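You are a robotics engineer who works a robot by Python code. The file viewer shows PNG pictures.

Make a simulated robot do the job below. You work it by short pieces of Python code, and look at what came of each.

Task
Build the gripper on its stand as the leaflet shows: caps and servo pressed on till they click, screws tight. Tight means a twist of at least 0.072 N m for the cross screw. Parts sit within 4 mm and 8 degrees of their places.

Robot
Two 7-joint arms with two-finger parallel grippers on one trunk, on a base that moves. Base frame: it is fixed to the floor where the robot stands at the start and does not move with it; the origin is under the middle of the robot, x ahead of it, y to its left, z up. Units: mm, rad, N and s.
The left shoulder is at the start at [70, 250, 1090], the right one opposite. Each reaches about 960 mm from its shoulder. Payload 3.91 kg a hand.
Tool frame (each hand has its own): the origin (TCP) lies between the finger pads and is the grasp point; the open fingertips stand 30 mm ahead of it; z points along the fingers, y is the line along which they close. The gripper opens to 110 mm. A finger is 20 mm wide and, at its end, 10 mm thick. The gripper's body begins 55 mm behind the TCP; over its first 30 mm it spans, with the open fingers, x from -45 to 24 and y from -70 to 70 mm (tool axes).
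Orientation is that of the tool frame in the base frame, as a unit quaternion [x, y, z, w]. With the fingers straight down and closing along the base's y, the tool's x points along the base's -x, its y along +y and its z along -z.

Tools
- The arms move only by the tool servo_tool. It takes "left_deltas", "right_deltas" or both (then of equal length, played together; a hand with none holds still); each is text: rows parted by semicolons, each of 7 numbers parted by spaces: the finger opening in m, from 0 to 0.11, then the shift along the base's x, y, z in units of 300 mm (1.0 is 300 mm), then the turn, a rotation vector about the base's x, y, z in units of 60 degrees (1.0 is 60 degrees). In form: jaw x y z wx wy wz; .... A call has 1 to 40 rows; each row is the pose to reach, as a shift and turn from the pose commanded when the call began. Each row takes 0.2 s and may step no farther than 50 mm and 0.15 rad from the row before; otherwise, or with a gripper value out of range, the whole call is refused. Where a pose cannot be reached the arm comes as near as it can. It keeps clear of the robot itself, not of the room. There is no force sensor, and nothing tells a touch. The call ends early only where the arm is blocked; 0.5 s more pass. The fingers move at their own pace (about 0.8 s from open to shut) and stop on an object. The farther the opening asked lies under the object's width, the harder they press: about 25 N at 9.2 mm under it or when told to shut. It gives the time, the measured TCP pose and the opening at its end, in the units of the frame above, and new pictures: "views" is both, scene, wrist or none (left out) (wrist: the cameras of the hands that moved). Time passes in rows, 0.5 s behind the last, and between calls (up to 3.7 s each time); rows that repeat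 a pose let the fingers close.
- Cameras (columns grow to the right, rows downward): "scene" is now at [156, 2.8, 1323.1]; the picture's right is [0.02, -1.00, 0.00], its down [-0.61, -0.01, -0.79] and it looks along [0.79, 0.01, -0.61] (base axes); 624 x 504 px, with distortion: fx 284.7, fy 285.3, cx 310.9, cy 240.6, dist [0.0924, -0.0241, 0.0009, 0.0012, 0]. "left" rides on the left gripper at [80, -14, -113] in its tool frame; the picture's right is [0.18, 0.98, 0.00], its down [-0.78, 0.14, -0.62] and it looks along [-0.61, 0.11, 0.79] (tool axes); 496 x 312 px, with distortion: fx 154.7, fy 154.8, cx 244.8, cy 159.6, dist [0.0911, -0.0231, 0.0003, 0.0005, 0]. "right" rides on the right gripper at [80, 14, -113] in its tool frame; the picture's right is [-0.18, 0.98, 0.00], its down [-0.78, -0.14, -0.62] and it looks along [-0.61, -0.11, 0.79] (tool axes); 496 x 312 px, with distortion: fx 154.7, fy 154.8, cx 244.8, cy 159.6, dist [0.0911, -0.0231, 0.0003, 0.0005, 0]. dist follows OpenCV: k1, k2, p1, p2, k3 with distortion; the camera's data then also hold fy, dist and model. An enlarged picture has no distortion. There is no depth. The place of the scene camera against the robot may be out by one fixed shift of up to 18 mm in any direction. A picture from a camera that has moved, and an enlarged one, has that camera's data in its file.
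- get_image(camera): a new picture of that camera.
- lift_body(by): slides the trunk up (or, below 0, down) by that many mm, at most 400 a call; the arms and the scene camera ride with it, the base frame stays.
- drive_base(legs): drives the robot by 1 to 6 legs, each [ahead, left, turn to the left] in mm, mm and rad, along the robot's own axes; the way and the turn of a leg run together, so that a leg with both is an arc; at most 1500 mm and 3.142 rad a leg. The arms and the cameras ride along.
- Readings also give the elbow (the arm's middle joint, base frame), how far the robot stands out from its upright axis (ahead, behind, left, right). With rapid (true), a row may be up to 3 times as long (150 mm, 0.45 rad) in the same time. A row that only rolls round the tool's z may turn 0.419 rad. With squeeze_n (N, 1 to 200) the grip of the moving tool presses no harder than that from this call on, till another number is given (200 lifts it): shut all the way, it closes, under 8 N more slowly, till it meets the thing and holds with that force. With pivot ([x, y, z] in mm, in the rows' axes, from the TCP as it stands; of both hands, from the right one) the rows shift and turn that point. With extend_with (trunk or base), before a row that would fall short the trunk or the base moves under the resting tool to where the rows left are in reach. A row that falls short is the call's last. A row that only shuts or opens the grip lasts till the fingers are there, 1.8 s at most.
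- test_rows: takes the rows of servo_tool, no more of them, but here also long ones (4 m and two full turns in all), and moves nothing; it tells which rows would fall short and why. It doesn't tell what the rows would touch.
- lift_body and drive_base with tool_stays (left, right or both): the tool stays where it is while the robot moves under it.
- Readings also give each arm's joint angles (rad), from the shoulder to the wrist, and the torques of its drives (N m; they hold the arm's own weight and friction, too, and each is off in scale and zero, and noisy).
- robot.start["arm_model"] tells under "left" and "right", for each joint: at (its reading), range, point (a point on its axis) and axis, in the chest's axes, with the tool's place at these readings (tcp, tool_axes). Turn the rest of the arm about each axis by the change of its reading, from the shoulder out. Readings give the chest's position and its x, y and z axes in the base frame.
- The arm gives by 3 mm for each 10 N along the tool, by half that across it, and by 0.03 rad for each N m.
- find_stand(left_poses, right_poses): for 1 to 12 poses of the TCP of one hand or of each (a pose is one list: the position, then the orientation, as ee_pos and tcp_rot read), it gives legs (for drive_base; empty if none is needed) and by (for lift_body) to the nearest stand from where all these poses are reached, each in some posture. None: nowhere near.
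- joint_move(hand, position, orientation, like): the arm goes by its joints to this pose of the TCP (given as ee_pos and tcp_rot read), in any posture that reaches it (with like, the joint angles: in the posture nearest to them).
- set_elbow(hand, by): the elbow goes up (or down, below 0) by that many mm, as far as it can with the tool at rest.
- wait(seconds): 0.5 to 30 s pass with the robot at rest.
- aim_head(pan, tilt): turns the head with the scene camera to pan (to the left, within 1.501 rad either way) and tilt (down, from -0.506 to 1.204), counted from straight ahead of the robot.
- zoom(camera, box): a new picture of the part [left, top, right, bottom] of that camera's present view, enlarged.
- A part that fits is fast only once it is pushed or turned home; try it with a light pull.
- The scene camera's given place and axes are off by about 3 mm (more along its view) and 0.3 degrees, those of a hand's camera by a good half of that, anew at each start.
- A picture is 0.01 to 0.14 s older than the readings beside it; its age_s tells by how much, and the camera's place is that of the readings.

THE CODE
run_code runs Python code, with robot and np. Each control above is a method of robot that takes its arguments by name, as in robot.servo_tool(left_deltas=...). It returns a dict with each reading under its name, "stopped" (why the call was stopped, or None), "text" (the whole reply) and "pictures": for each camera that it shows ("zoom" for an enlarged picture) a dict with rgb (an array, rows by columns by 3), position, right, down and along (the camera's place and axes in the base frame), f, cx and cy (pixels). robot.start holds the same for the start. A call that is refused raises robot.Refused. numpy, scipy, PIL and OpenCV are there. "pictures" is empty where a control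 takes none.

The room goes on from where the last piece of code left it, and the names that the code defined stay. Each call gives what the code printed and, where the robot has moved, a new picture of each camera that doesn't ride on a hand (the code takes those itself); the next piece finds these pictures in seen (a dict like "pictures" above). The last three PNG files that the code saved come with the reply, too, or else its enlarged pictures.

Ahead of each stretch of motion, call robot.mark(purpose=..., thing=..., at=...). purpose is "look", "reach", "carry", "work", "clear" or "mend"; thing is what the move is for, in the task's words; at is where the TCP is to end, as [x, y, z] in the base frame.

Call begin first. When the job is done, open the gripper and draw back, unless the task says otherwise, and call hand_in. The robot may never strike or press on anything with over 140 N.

Request:
begin()

```text
The code runs in /workdir/runs/start0.
time_s: 0.0
left_ee_pos: [564.2, 362.5, 1034.7]
left_tcp_rot: [0.0, 1.0, 0.0, -0.001]
left_gripper_width: 110.0
left_joint angles: [1.433, 0.995, -1.019, 1.768, 1.578, -2.011, 0.754]
left_joint torques: [15.36, 1.5, 7.67, 1.74, -0.18, -0.23, -0.14]
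left_elbow: [299.9, 576.5, 1067.0]
right_ee_pos: [485.7, -120.6, 1023.2]
right_tcp_rot: [0.0, 1.0, -0.001, -0.001]
right_gripper_width: 110.1
right_joint angles: [1.534, 0.602, -1.176, 2.005, -1.438, 1.922, -1.721]
right_joint torques: [23.09, -1.33, 10.05, -1.28, -0.07, -0.28, -0.11]
right_elbow: [412.1, -463.7, 1082.4]
trunk travel left (down, up): [-525.0, 415.0]
robot x, y, heading: [-2.4, 0.6, 0.002]
stands out: [621.0, 290.0, 661.0, 540.0]
chest position: [4.7, 1.0, 1089.0]
chest axes: [[1.0, 0.0, -0.0039], [0.0, 1.0, -0.0007], [0.0039, 0.0007, 1.0]]
head pan, tilt: [0.019, 0.654]
at 0 s; pictures: scene
```

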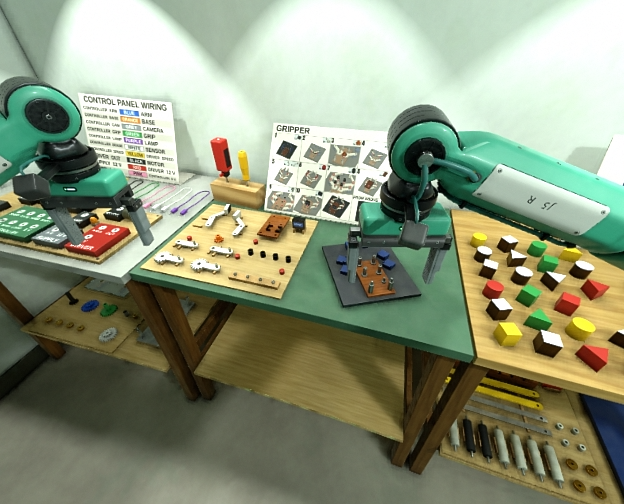

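```python
print(robot.start.keys())
print(robot.start['text'])
from PIL import Image
def sv(r,name,key='zoom',scale=1):
    p=r['pictures'][key]
    im=Image.fromarray(p['rgb'])
    if scale!=1: im=im.resize((int(im.width*scale),int(im.height*scale)),Image.LANCZOS)
    im.save(name); return p
r=robot.zoom(camera='scene',box=[260,115,400,228]); p=sv(r,'a.png'); print(p['rgb'].shape, {k:v for k,v in p.items() if k!='rgb'})
r=robot.zoom(camera='scene',box=[140,190,320,310]); p=sv(r,'b.png'); print(p['rgb'].shape)
r=robot.zoom(camera='scene',box=[315,230,425,315]); p=sv(r,'c.png')
```

```text
dict_keys(['stopped', 'text', 'time_s', 'left_ee_pos', 'left_tcp_rot', 'left_gripper_width', 'left_joint angles', 'left_joint torques', 'left_elbow', 'right_ee_pos', 'right_tcp_rot', 'right_gripper_width', 'right_joint angles', 'right_joint torques', 'right_elbow', 'trunk travel left (down, up)', 'robot x, y, heading', 'stands out', 'chest position', 'chest axes', 'head pan, tilt', 'pictures', 'arm_model'])
time_s: 0.0
left_ee_pos: [564.2, 362.5, 1034.7]
left_tcp_rot: [0.0, 1.0, 0.0, -0.001]
left_gripper_width: 110.0
left_joint angles: [1.433, 0.995, -1.019, 1.768, 1.578, -2.011, 0.754]
left_joint torques: [15.36, 1.5, 7.67, 1.74, -0.18, -0.23, -0.14]
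left_elbow: [299.9, 576.5, 1067.0]
right_ee_pos: [485.7, -120.6, 1023.2]
right_tcp_rot: [0.0, 1.0, -0.001, -0.001]
right_gripper_width: 110.1
right_joint angles: [1.534, 0.602, -1.176, 2.005, -1.438, 1.922, -1.721]
right_joint torques: [23.09, -1.33, 10.05, -1.28, -0.07, -0.28, -0.11]
right_elbow: [412.1, -463.7, 1082.4]
trunk travel left (down, up): [-525.0, 415.0]
robot x, y, heading: [-2.4, 0.6, 0.002]
stands out: [621.0, 290.0, 661.0, 540.0]
chest position: [4.7, 1.0, 1089.0]
chest axes: [[1.0, 0.0, -0.0039], [0.0, 1.0, -0.0007], [0.0039, 0.0007, 1.0]]
head pan, tilt: [0.019, 0.654]
(503, 624, 3) {'position': array([ 156. ,    2.8, 1323.1]), 'right': array([ 1.870e-02, -9.998e-01,  7.000e-04]), 'down': array([-0.612 , -0.012 , -0.7908]), 'along': array([ 0.7907,  0.0143, -0.6121]), 'f': 1278.1, 'cx': 227.8, 'cy': 556.3, 'age_s': 0.039}
(503, 624, 3)
at 0 s; pictures: a.png, b.png, c.png
```

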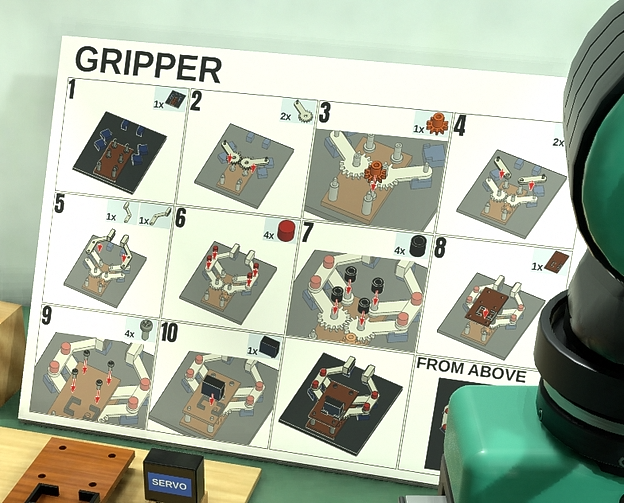

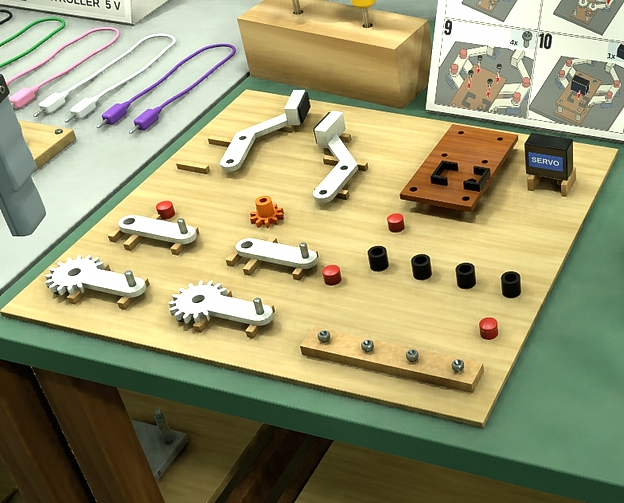

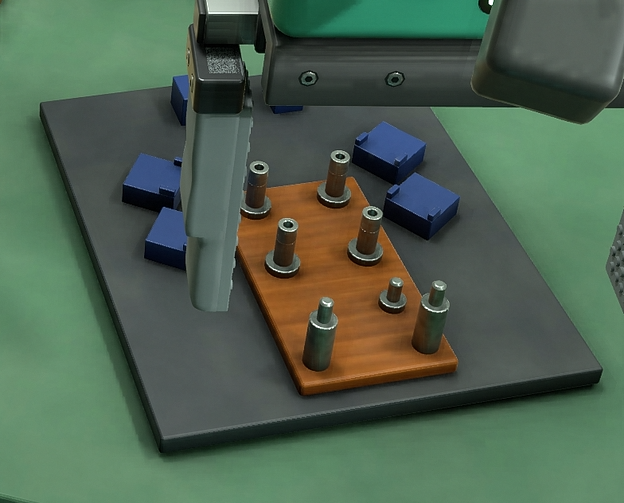

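```python
def Z(box,name,cam='scene',scale=1.5):
    r=robot.zoom(camera=cam,box=box); return sv(r,name,scale=scale)
Z([270,128,332,176],'a.png');Z([322,134,392,188],'b.png');Z([262,158,326,214],'c.png')
```

```text
at 0 s; pictures: a.png, b.png, c.png
```

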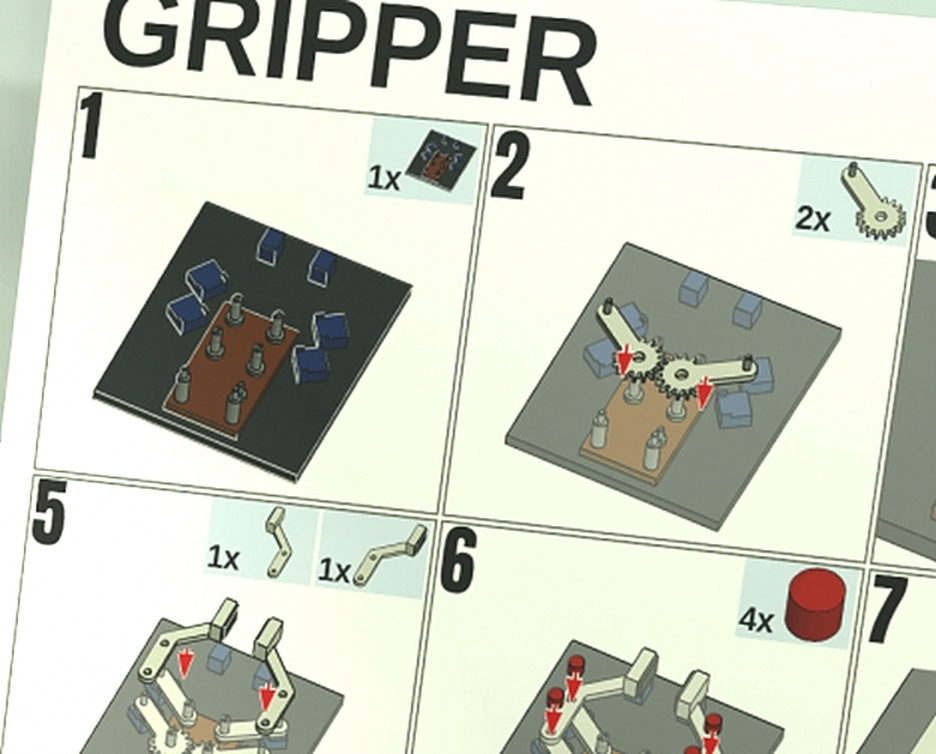

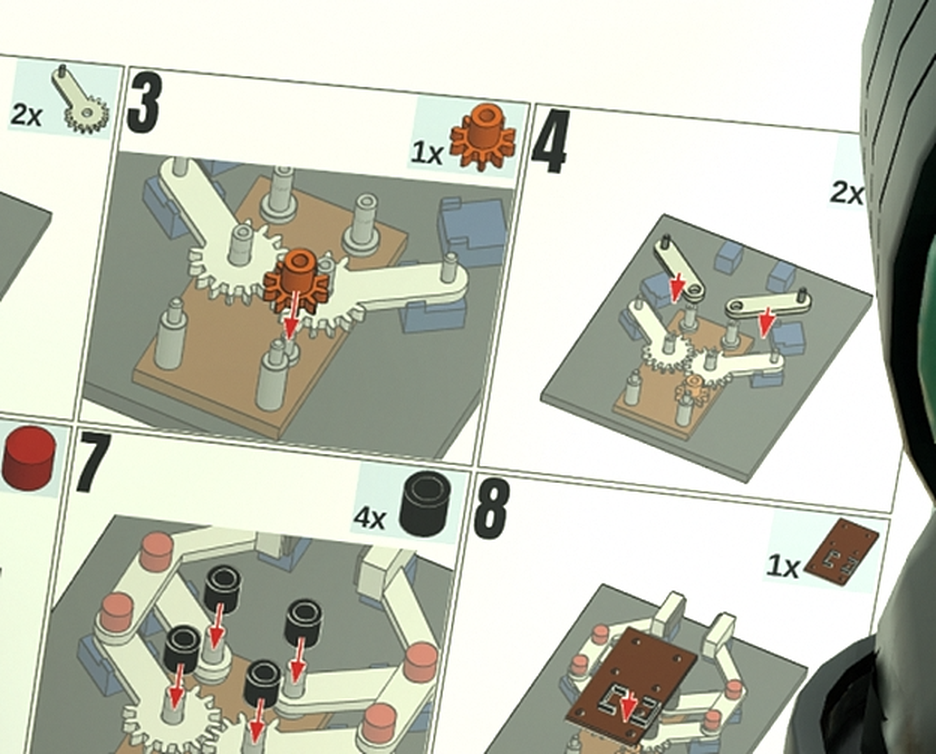

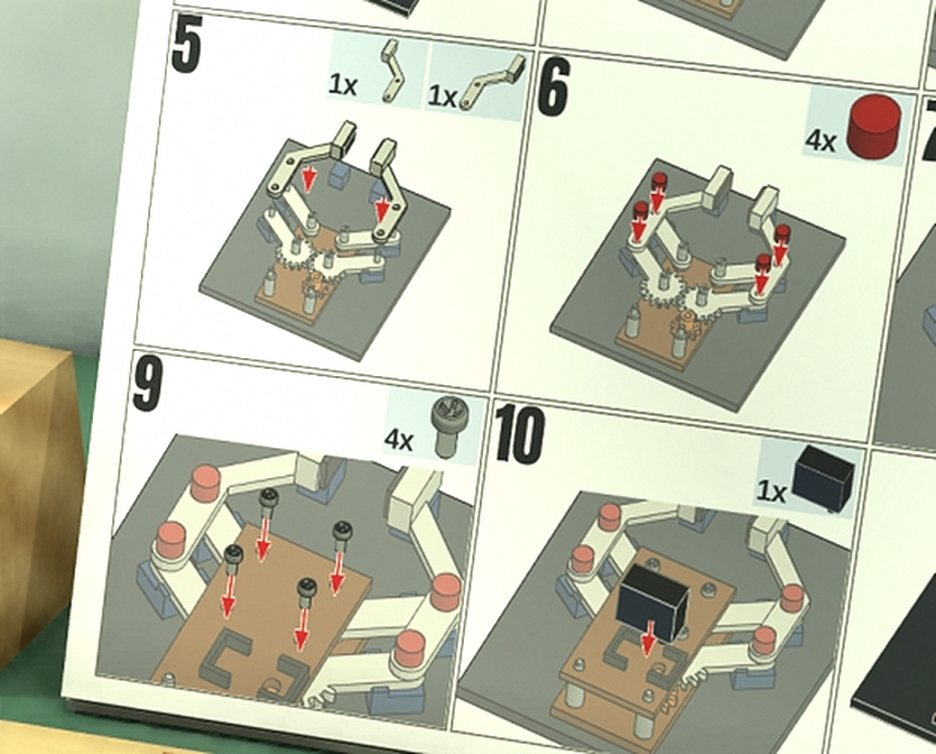

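```python
Z([318,162,388,218],'a.png');Z([290,186,362,226],'b.png');Z([195,130,275,215],'c.png')
```

```text
at 0 s; pictures: a.png, b.png, c.png
```

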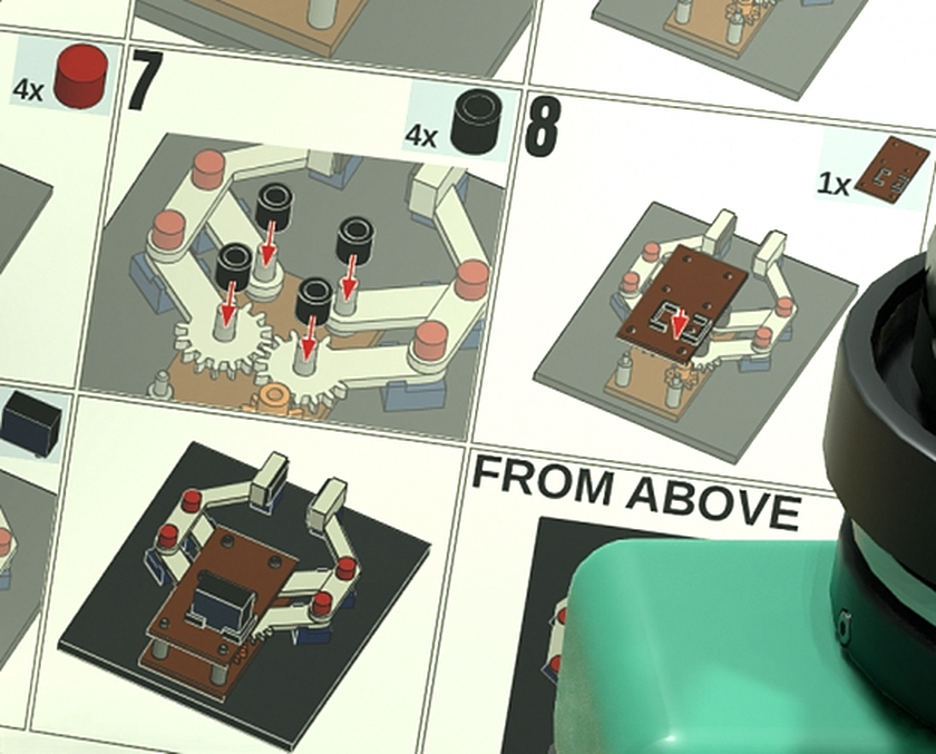

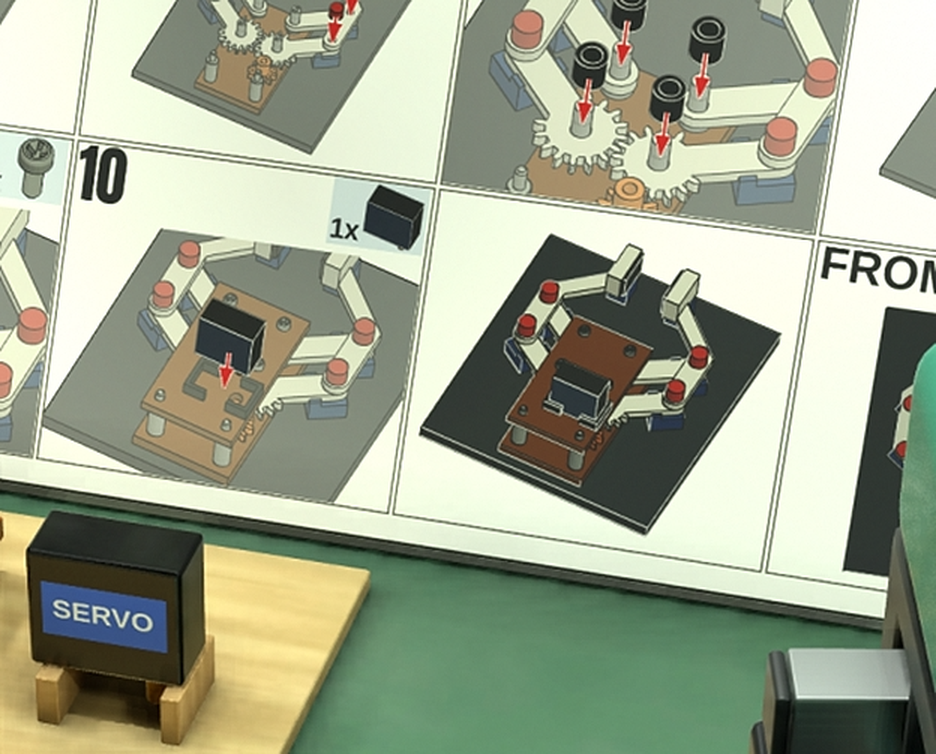

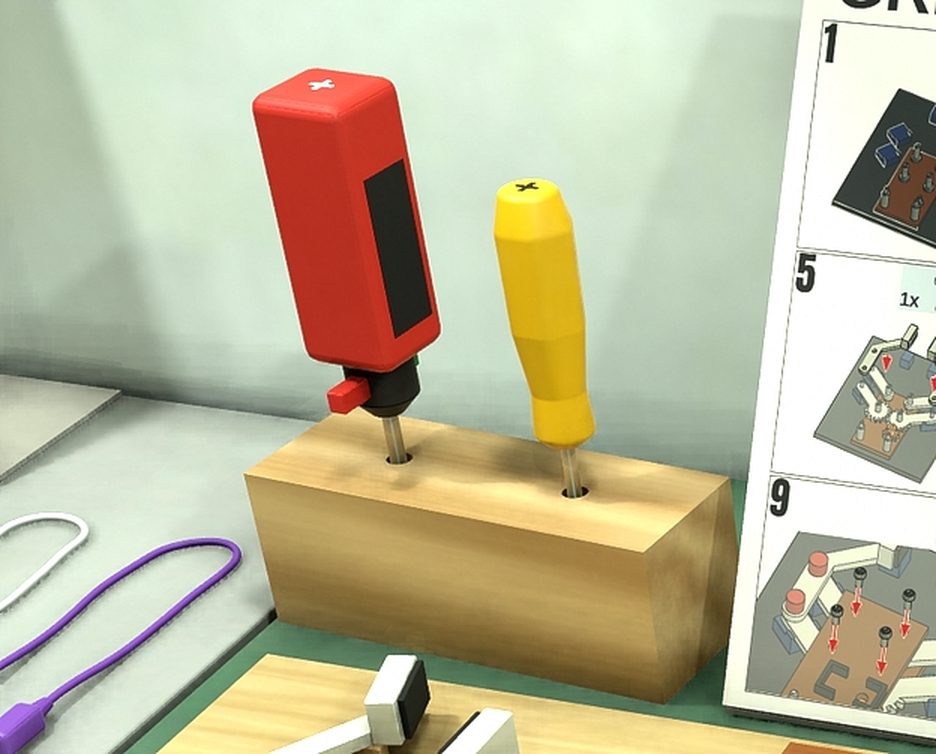

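```python
r=robot.get_image(camera='right'); p=sv(r,'a.png','right',2); print({k:v for k,v in p.items() if k!='rgb'}); R0=p
r=robot.get_image(camera='left'); p=sv(r,'b.png','left',2); L0=p;print({k:v for k,v in p.items() if k!='rgb'})
r=robot.get_image(camera='scene'); p=sv(r,'c.png','scene',2); S0=p;print({k:v for k,v in p.items() if k!='rgb'})
print(robot.start['arm_model'])
```

```text
{'position': array([ 404.9, -106.2, 1135.6]), 'right': array([ 1.789e-01,  9.839e-01, -8.000e-04]), 'down': array([ 0.7759, -0.1406,  0.615 ]), 'along': array([ 0.6049, -0.1106, -0.7885]), 'f': 154.7, 'cx': 244.8, 'cy': 159.6, 'fy': 154.8, 'dist': array([ 0.0911, -0.0231,  0.0003,  0.0005,  0.    ]), 'model': 'radial', 'age_s': 0.016}
{'position': array([ 485. ,  347.2, 1149.8]), 'right': array([-1.781e-01,  9.840e-01,  5.000e-04]), 'down': array([0.7758, 0.1402, 0.6152]), 'along': array([ 0.6053,  0.1099, -0.7884]), 'f': 154.7, 'cx': 244.8, 'cy': 159.6, 'fy': 154.8, 'dist': array([ 0.0911, -0.0231,  0.0003,  0.0005,  0.    ]), 'model': 'radial', 'age_s': 0.041}
{'position': array([ 156. ,    2.8, 1323.1]), 'right': array([ 1.870e-02, -9.998e-01,  7.000e-04]), 'down': array([-0.612 , -0.012 , -0.7908]), 'along': array([ 0.7907,  0.0143, -0.6121]), 'f': 284.7, 'cx': 310.9, 'cy': 240.6, 'fy': 285.3, 'dist': array([ 0.0924, -0.0241,  0.0009,  0.0012,  0.    ]), 'model': 'radial', 'age_s': 0.039}
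{'left': {'at': [1.43274, 0.99431, -1.01857, 1.76802, 1.5783, -2.01097, 0.75433], 'range': [[-1.15192, 2.96706], [-0.40143, 2.56563], [-2.56563, 2.56563], [0.03491, 2.51327], [-2.86234, 2.86234], [-2.00713, 2.00713], [-3.00197, 3.00197]], 'point': [[65.8, 173.6, 0.7], [65.8, 249.2, 0.8], [130.6, 349.8, -7.9], [297.4, 575.3, -19.7], [388.8, 516.6, 31.5], [554.0, 360.6, 139.7], [554.3, 360.7, 84.7]], 'axis': [[0.0, -1.0, -0.0007], [0.1338, -0.0007, 0.991], [-0.5401, -0.8385, 0.0723], [0.322, -0.2852, -0.9028], [-0.6566, 0.6196, -0.43], [-0.6844, -0.7291, -0.0055], [-0.0068, -0.0011, 1.0]], 'slides': [False, False, False, False, False, False, False], 'tcp': [555.3, 360.9, -50.3], 'tool_axes': [[-1.0, -0.0005, -0.0068], [-0.0005, 1.0, 0.0011], [0.0068, 0.0011, -1.0]]}, 'right': {'at': [1.53414, 0.60284, -1.176, 2.00556, -1.43885, 1.92196, -1.72124], 'range': [[-1.15192, 2.96706], [-0.40143, 2.56563], [-2.56563, 2.56563], [0.03491, 2.51327], [-2.86234, 2.86234], [-2.00713, 2.00713], [-3.00197, 3.00197]], 'point': [[65.8, -175.2, 0.5], [65.8, -250.8, 0.4], [164.6, -318.9, -2.9], [405.8, -462.4, -3.2], [441.7, -356.4, 40.2], [476.7, -122.9, 127.1], [477.1, -122.8, 72.1]], 'axis': [[0.0, -1.0, -0.0007], [-0.0328, 0.0007, -0.9995], [0.8233, -0.567, -0.0275], [-0.1876, -0.3175, 0.9295], [0.1391, 0.9282, 0.3451], [-0.9886, 0.1506, -0.0066], [0.0067, 0.0002, -1.0]], 'slides': [False, False, False, False, False, False, False], 'tcp': [478.0, -122.8, -62.9], 'tool_axes': [[-1.0, 0.0008, -0.0067], [0.0008, 1.0, 0.0002], [0.0067, 0.0002, -1.0]]}}
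at 0 s; pictures: a.png, b.png, c.png
```

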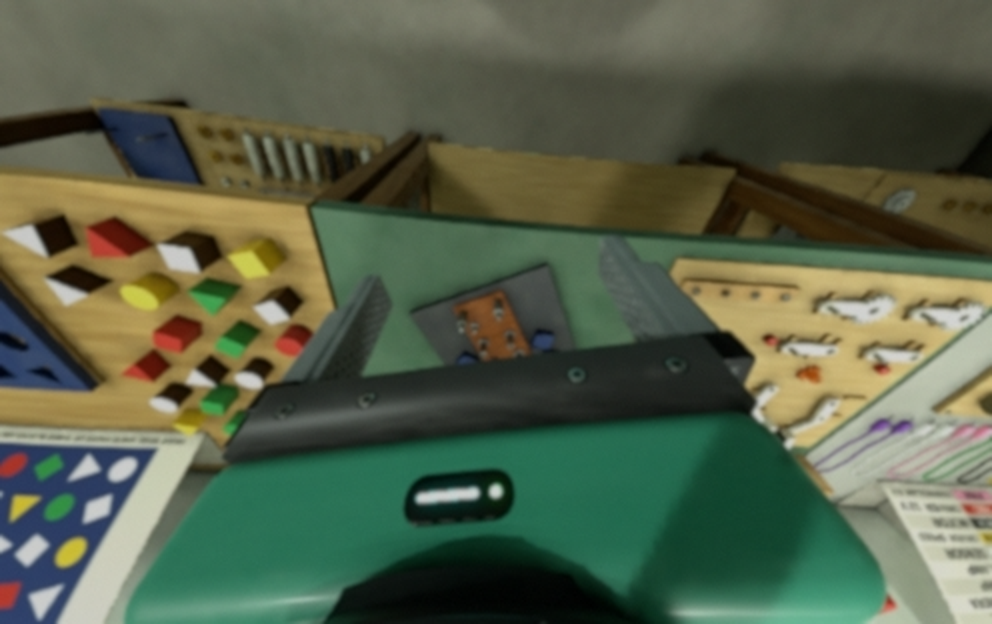

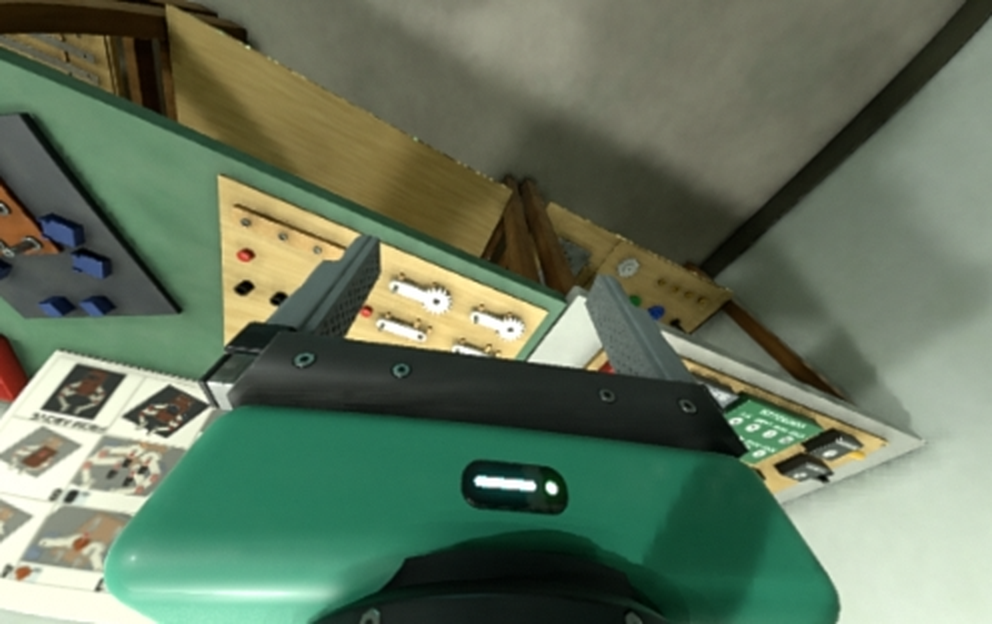

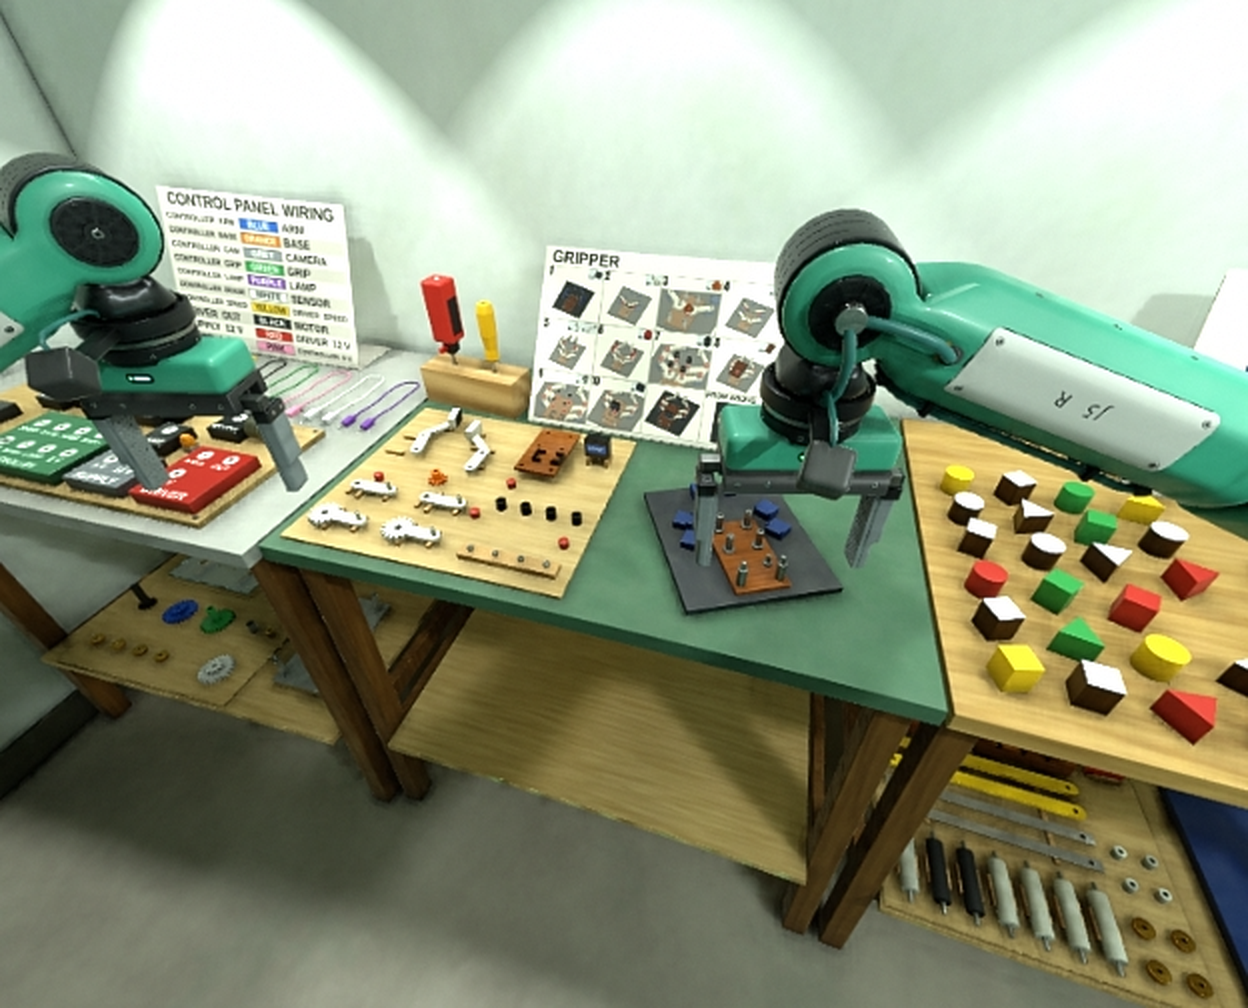

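```python
import cv2
def ray(p,u,v):
    if 'dist' in p and p.get('dist') is not None:
        K=np.array([[p['f'],0,p['cx']],[0,p.get('fy',p['f']),p['cy']],[0,0,1]])
        x,y=cv2.undistortPointsIter(np.array([[[u,v]]],float),K,np.array(p['dist']),None,None,(3,100,1e-9))[0,0]
    else:
        x=(u-p['cx'])/p['f']; y=(v-p['cy'])/p['f']
    d=p['right']*x+p['down']*y+p['along']
    return np.array(p['position'],float), d/np.linalg.norm(d)
def proj(p,P):
    P=np.atleast_2d(np.array(P,float))-p['position']
    M=np.linalg.inv(np.array([p['right'],p['down'],p['along']]).T)
    c=P@M.T
    x=c[:,0]/c[:,2]; y=c[:,1]/c[:,2]
    if 'dist' in p and p.get('dist') is not None:
        k1,k2,p1,p2,k3=p['dist']; r2=x*x+y*y; k=1+k1*r2+k2*r2**2+k3*r2**3
        x,y=x*k+2*p1*x*y+p2*(r2+2*x*x), y*k+p1*(r2+2*y*y)+2*p2*x*y
    return np.stack([x*p['f']+p['cx'],y*p.get('fy',p['f'])+p['cy']],1)
def atz(p,u,v,z):
    o,d=ray(p,u,v); return o+d*(z-o[2])/d[2]
def tri(obs):
    A=np.zeros((3,3));b=np.zeros(3);rs=[]
    for p,u,v in obs:
        o,d=ray(p,u,v);M=np.eye(3)-np.outer(d,d);A+=M;b+=M@o;rs.append((o,M))
    X=np.linalg.solve(A,b); return X,[round(float(np.linalg.norm(M@(X-o))),2) for o,M in rs]
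np.set_printoptions(precision=2,suppress=True,linewidth=160)
zr=Z([195,120,300,190],'a.png','right',1)
zl=Z([95,75,290,190],'b.png','left',1)
zl2=Z([0,45,100,170],'c.png','left',1)
print(zr['rgb'].shape,zl['rgb'].shape,zl2['rgb'].shape)
```

```text
(312, 496, 3) (312, 496, 3) (312, 496, 3)
at 0 s; pictures: a.png, b.png, c.png
```

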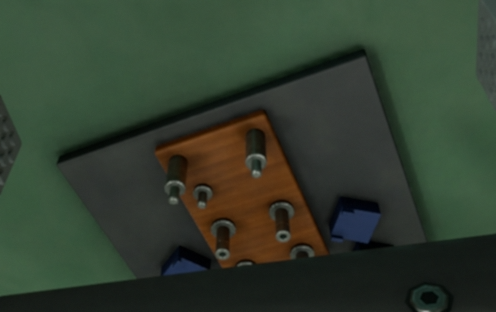

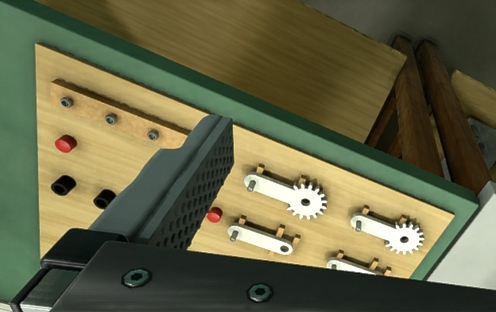

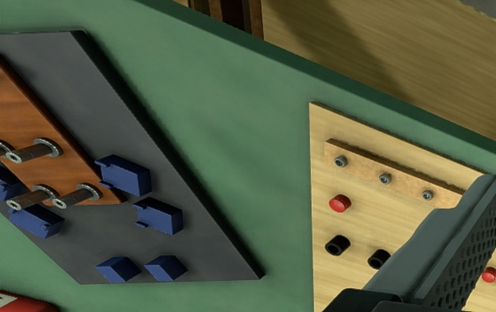

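```python
zb=Z([140,190,320,310],'b.png',scale=1); zc=Z([315,230,425,315],'c.png',scale=1)
print('board near right',tri([(zb,484,423),(zl,36,43),(zl2,309,102)]))
print('board near left',tri([(zb,2,313),(zl,455,215)]))
print('stand near L top',tri([(zc,161,440),(zr,365,55),(zl2,70,31)]))
print('stand near R top',tri([(zc,602,369),(zr,57,162)]))
print('stand far L top',tri([(zc,40,102),(zl2,259,278)]))
print('gear1 hole',tri([(zb,198,298),(zl,306,202)]))
print('gear2 hole',tri([(zb,75,272),(zl,404,239)]))
print('post near L',tri([(zc,326,301),(zr,255,173)]))
print('post near R',tri([(zc,439,285),(zr,173,200)]))
print('post mid L',tri([(zc,288,225),(zr,283,236),(zl2,12,157)]))
print('post mid R',tri([(zc,372,212),(zr,223,253)]))
```

```text
board near right (array([624.71,  84.34, 784.  ]), [3.47, 1.63, 1.87])
board near left (array([750.15, 490.04, 761.16]), [2.14, 2.14])
stand near L top (array([599.2 , -67.64, 790.79]), [3.1, 1.53, 3.01])
stand near R top (array([ 636.06, -258.09,  794.34]), [2.49, 2.49])
stand far L top (array([820.27, -18.68, 792.51]), [3.51, 3.51])
gear1 hole (array([739.29, 319.52, 791.84]), [2.99, 2.99])
gear2 hole (array([775.74, 433.59, 785.26]), [3.08, 3.08])
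post near L (array([ 652.26, -139.02,  814.62]), [1.58, 1.58])
post near R (array([ 666.28, -191.37,  811.34]), [2.09, 2.09])
post mid L (array([ 692.93, -128.26,  826.3 ]), [4.05, 1.74, 3.33])
post mid R (array([ 732.16, -174.73,  793.82]), [0.79, 0.79])
at 0 s; pictures: b.png, c.png
```

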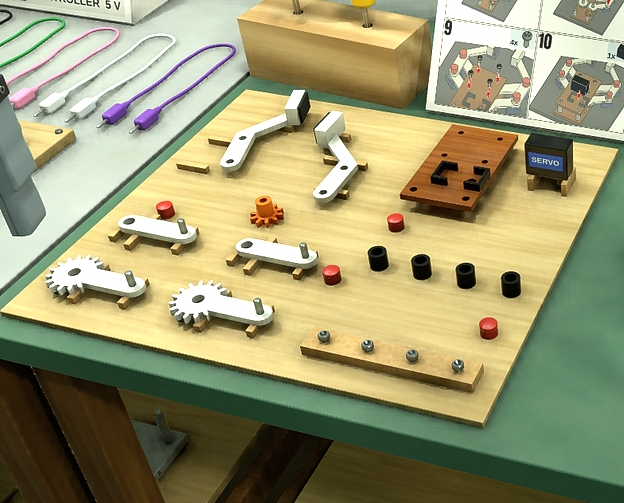

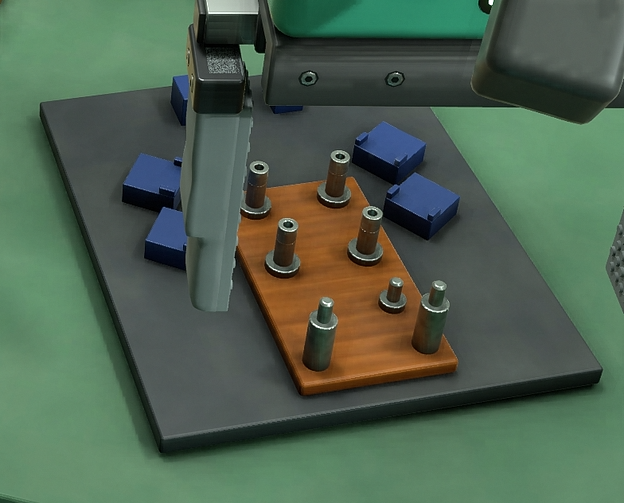

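```python
_=Z([0,165,75,225],'a.png','left',2)
_=Z([205,133,245,183],'b.png','scene',1.5)
_=Z([252,205,312,245],'c.png','scene',1.5)
```

```text
at 0 s; pictures: a.png, b.png, c.png
```

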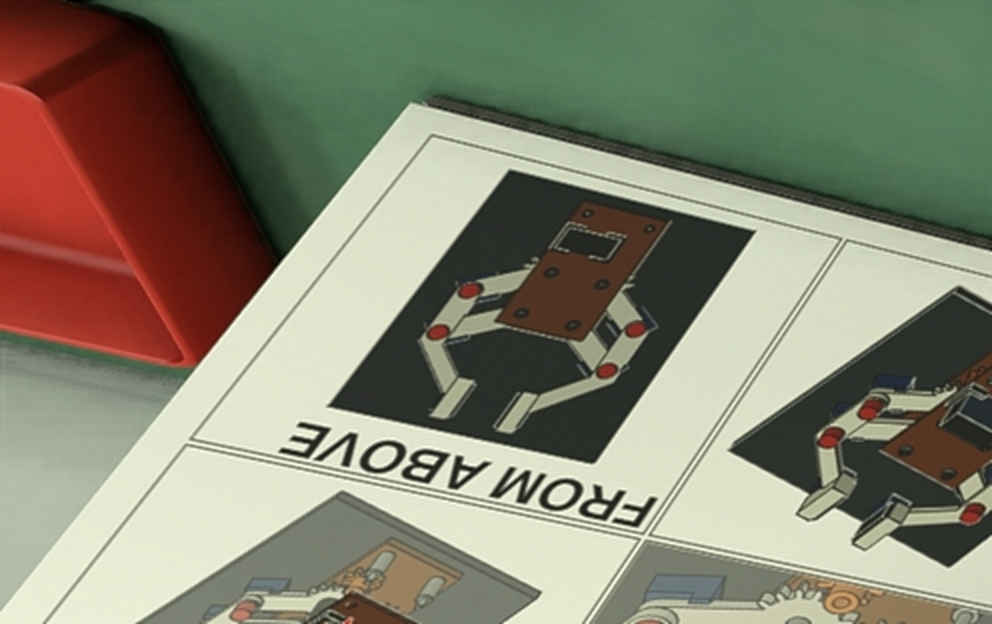

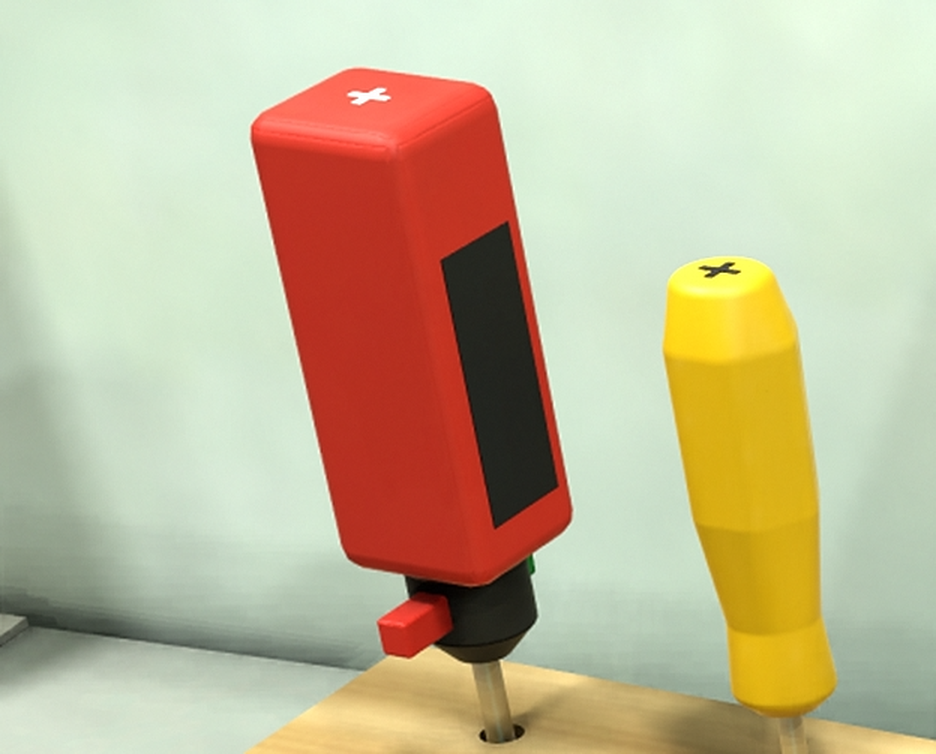

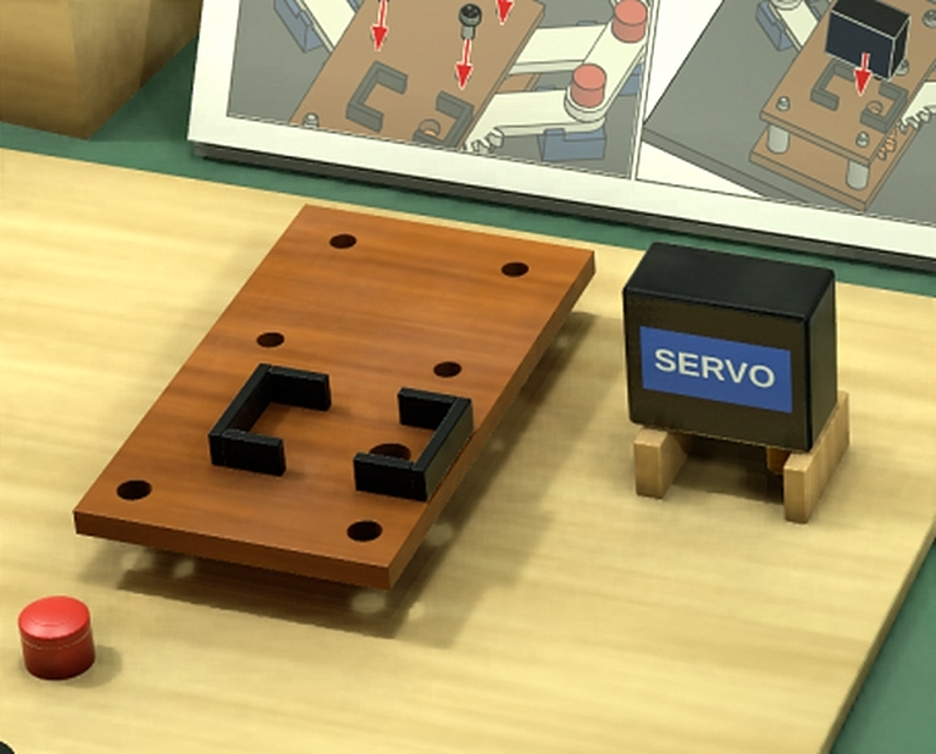

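```python
for n,(u,v,z) in dict(tl=(131,274,778),tr=(473,356,778),bl=(141,267,783),br=(280,298,783),bfr=(317,222,783),bfl=(214,204,783),drv=(226,182,835),drv2=(247,185,835),leafL=(264,208,780),leafM=(357,224,780),tfr=(452,211,778)).items():
    print(n,atz(S0,u,v,z))
o,d=ray(S0,218,138); print(o+d*(1040-o[0])/d[0])
o,d=ray(S0,274,123); print(o+d*(1040-o[0])/d[0])
def ortho(p,x0,x1,y0,y1,z,res=0.5):
    xs=np.arange(x1,x0,-res); ys=np.arange(y1,y0,-res)
    X,Y=np.meshgrid(xs,ys,indexing='ij')
    uv=proj(p,np.stack([X.ravel(),Y.ravel(),np.full(X.size,z)],1)).astype(np.float32)
    return cv2.remap(p['rgb'],uv[:,0].reshape(X.shape),uv[:,1].reshape(X.shape),cv2.INTER_CUBIC)
Image.fromarray(ortho(zb,580,1080,0,520,795,0.5)).save('a.png')
```

```text
tl [707.23 488.96 778.  ]
tr [ 489.75 -316.11  778.  ]
bl [728.86 472.3  783.  ]
br [622.98  86.89 783.  ]
bfr [956.68  -3.3  783.  ]
bfl [1065.74  374.98  783.  ]
drv [1139.48  340.09  835.  ]
drv2 [1118.08  257.48  835.  ]
leafL [1047.85  189.95  780.  ]
leafM [ 951.56 -137.63  780.  ]
tfr [1040.36 -478.31  778.  ]
[1040.    302.34 1029.08]
[1040.    128.17 1075.12]
at 0 s; pictures: a.png
```

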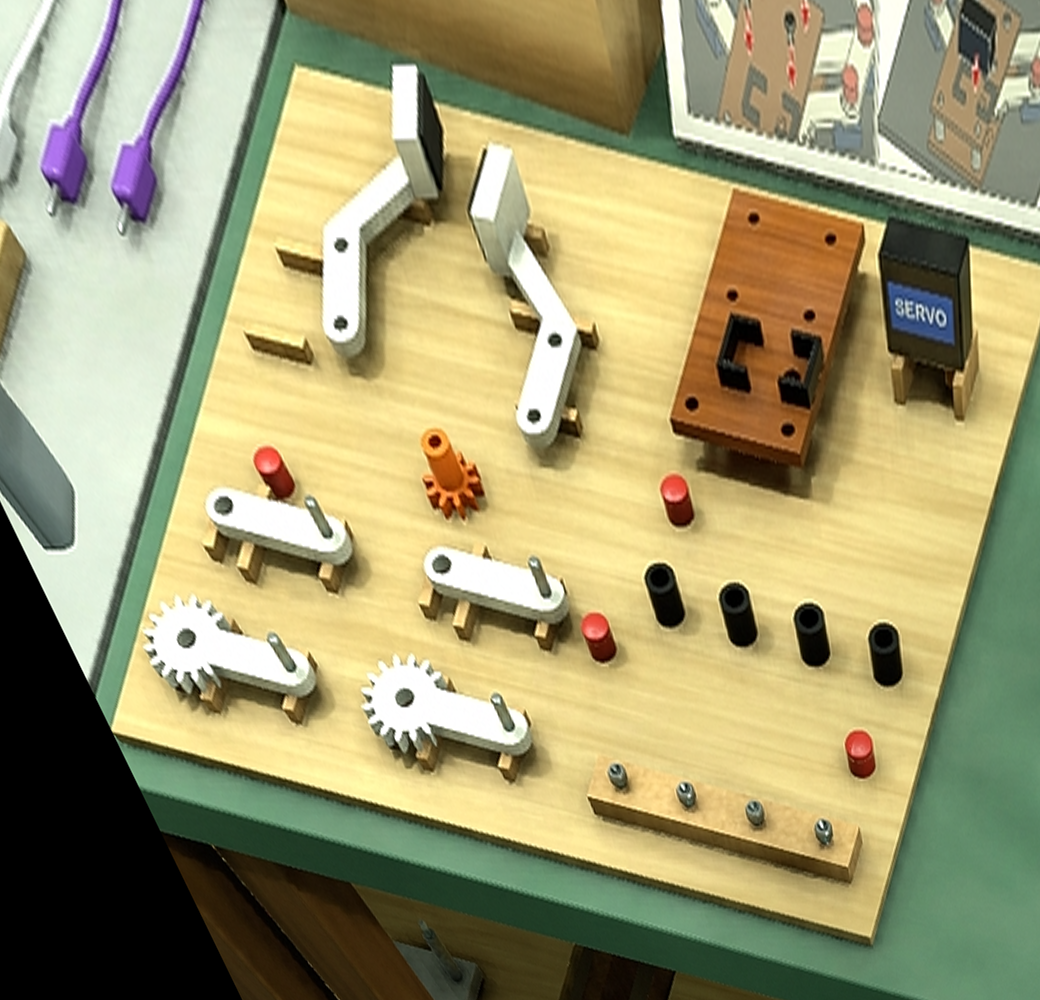

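```python
robot.mark(purpose='reach',thing='gripper parts on the bench',at=[896,330,1035])
r=robot.drive_base(legs=[[240,159,-0.266]]); print(r['text']); LAST=r
```

```text
time_s: 2.4
left_ee_pos: [902.6, 333.0, 1034.1]
left_tcp_rot: [0.129, 0.992, -0.001, -0.002]
left_gripper_width: 110.0
left_joint angles: [1.433, 0.993, -1.019, 1.766, 1.578, -2.011, 0.754]
left_joint torques: [15.89, 1.44, 8.07, 1.38, -0.04, -0.32, -0.05]
left_elbow: [702.2, 607.2, 1067.8]
right_ee_pos: [704.1, -113.5, 1022.4]
right_tcp_rot: [0.129, 0.992, 0.0, -0.002]
right_gripper_width: 110.1
right_joint angles: [1.534, 0.602, -1.176, 2.004, -1.438, 1.923, -1.721]
right_joint torques: [23.3, -1.52, 10.19, -0.83, 0.05, -0.22, -0.05]
right_elbow: [543.1, -423.1, 1082.8]
trunk travel left (down, up): [-525.0, 415.0]
robot x, y, heading: [264.8, 128.4, -0.258]
stands out: [622.0, 290.0, 661.0, 539.0]
chest position: [269.4, 126.8, 1090.2]
chest axes: [[0.9665, -0.2565, -0.0044], [0.2565, 0.9665, -0.0009], [0.0045, -0.0002, 1.0]]
head pan, tilt: [0.019, 0.654]
at 2 s; pictures: scene
```

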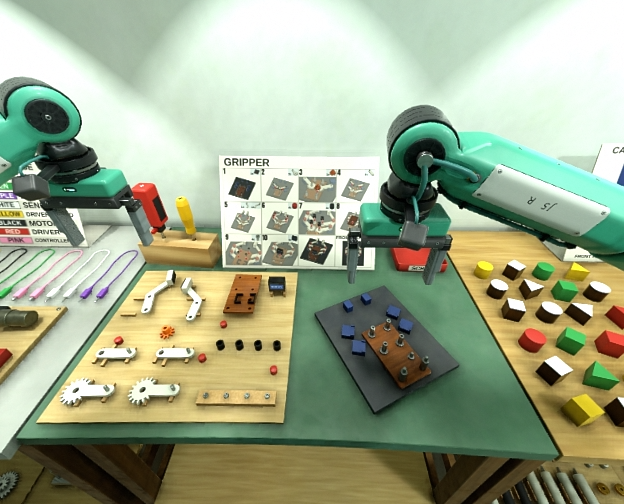

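```python
s1=Z([328,288,440,392],'a.png','scene',2)
r=robot.get_image(camera='right'); R1=sv(r,'b.png','right',2)
_=Z([385,235,455,285],'c.png','scene',1)
print(s1['f'],s1['position'])
```

```text
1415.3 [ 416.8   90.7 1323. ]
at 2 s; pictures: a.png, b.png, c.png
```

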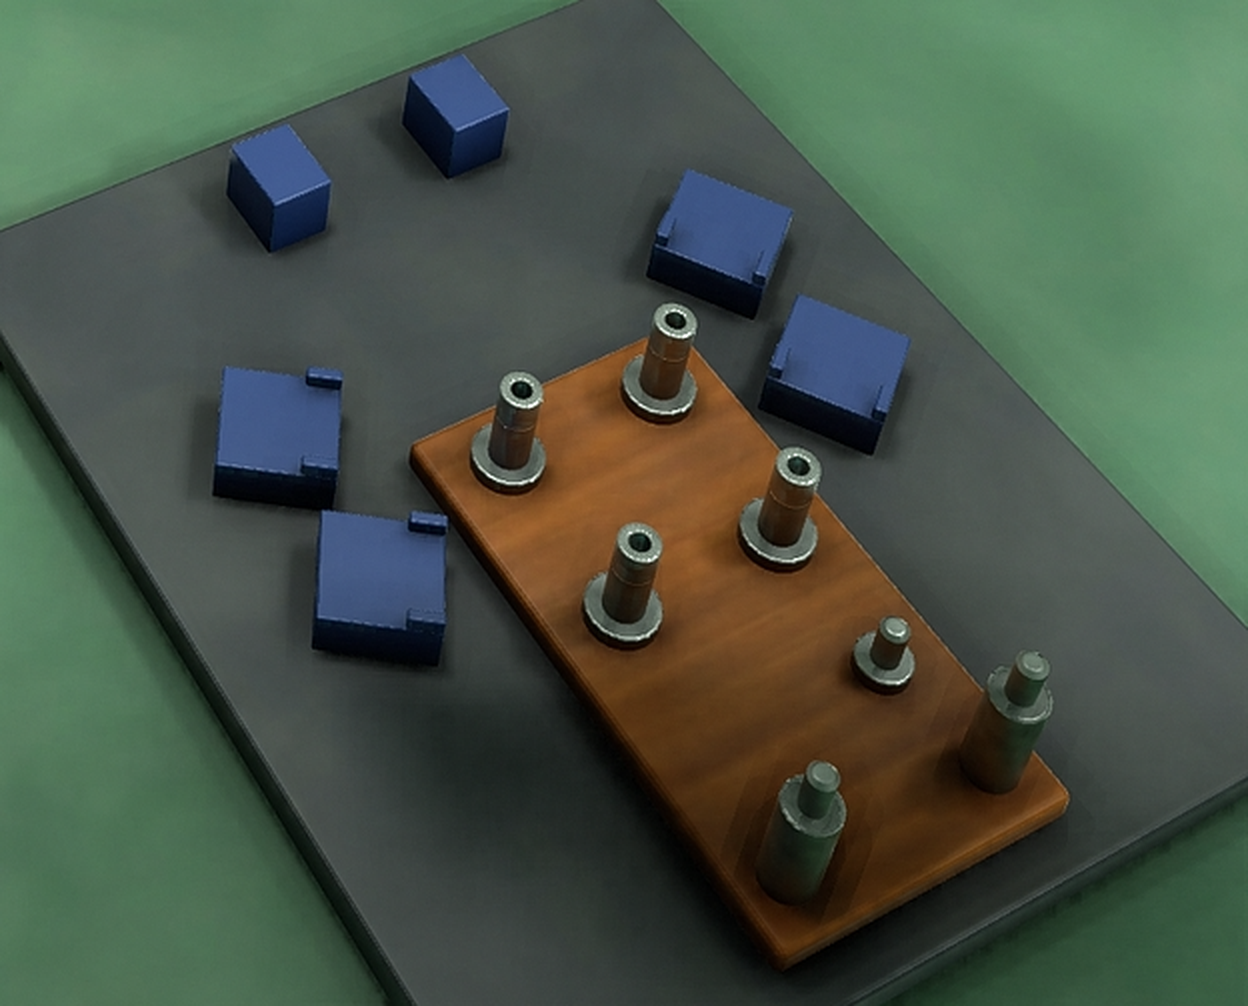

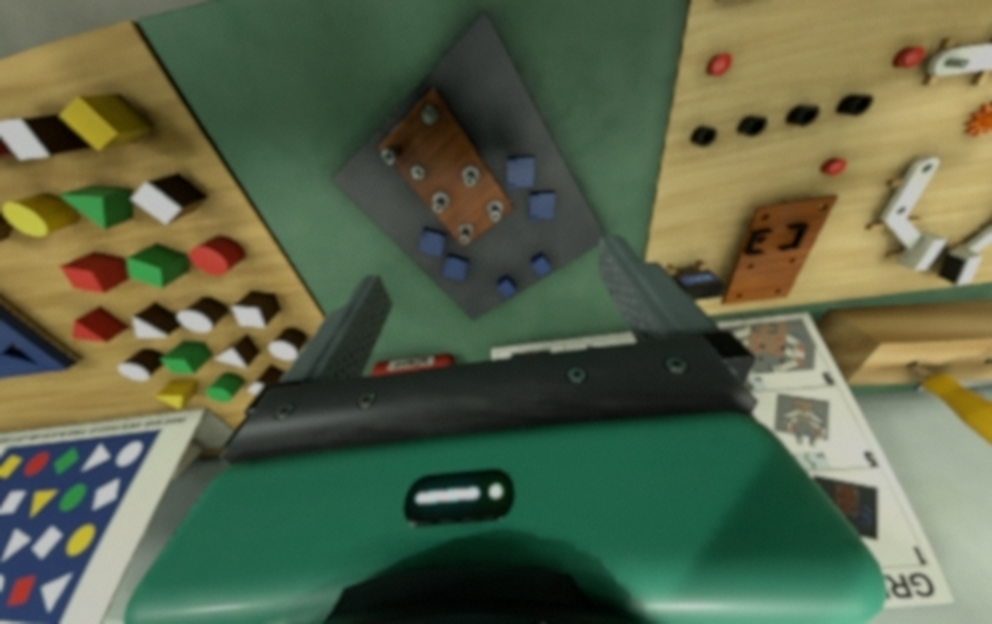

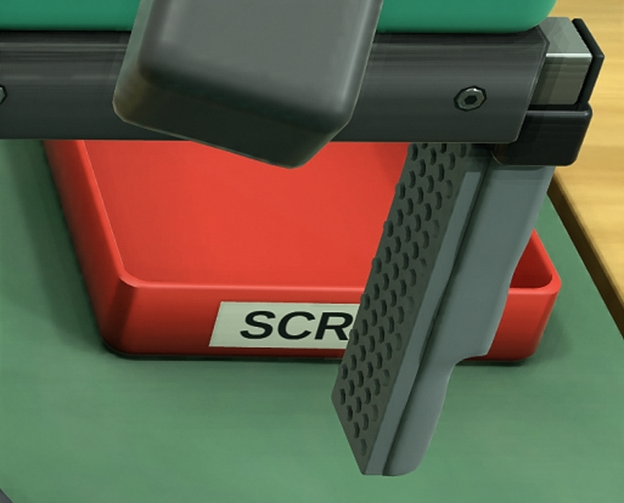

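```python
s2=Z([50,335,190,420],'a.png','scene',2)
s3=Z([115,262,295,345],'b.png','scene',2)
s4=Z([185,325,289,415],'c.png','scene',2)
```

```text
at 2 s; pictures: a.png, b.png, c.png
```

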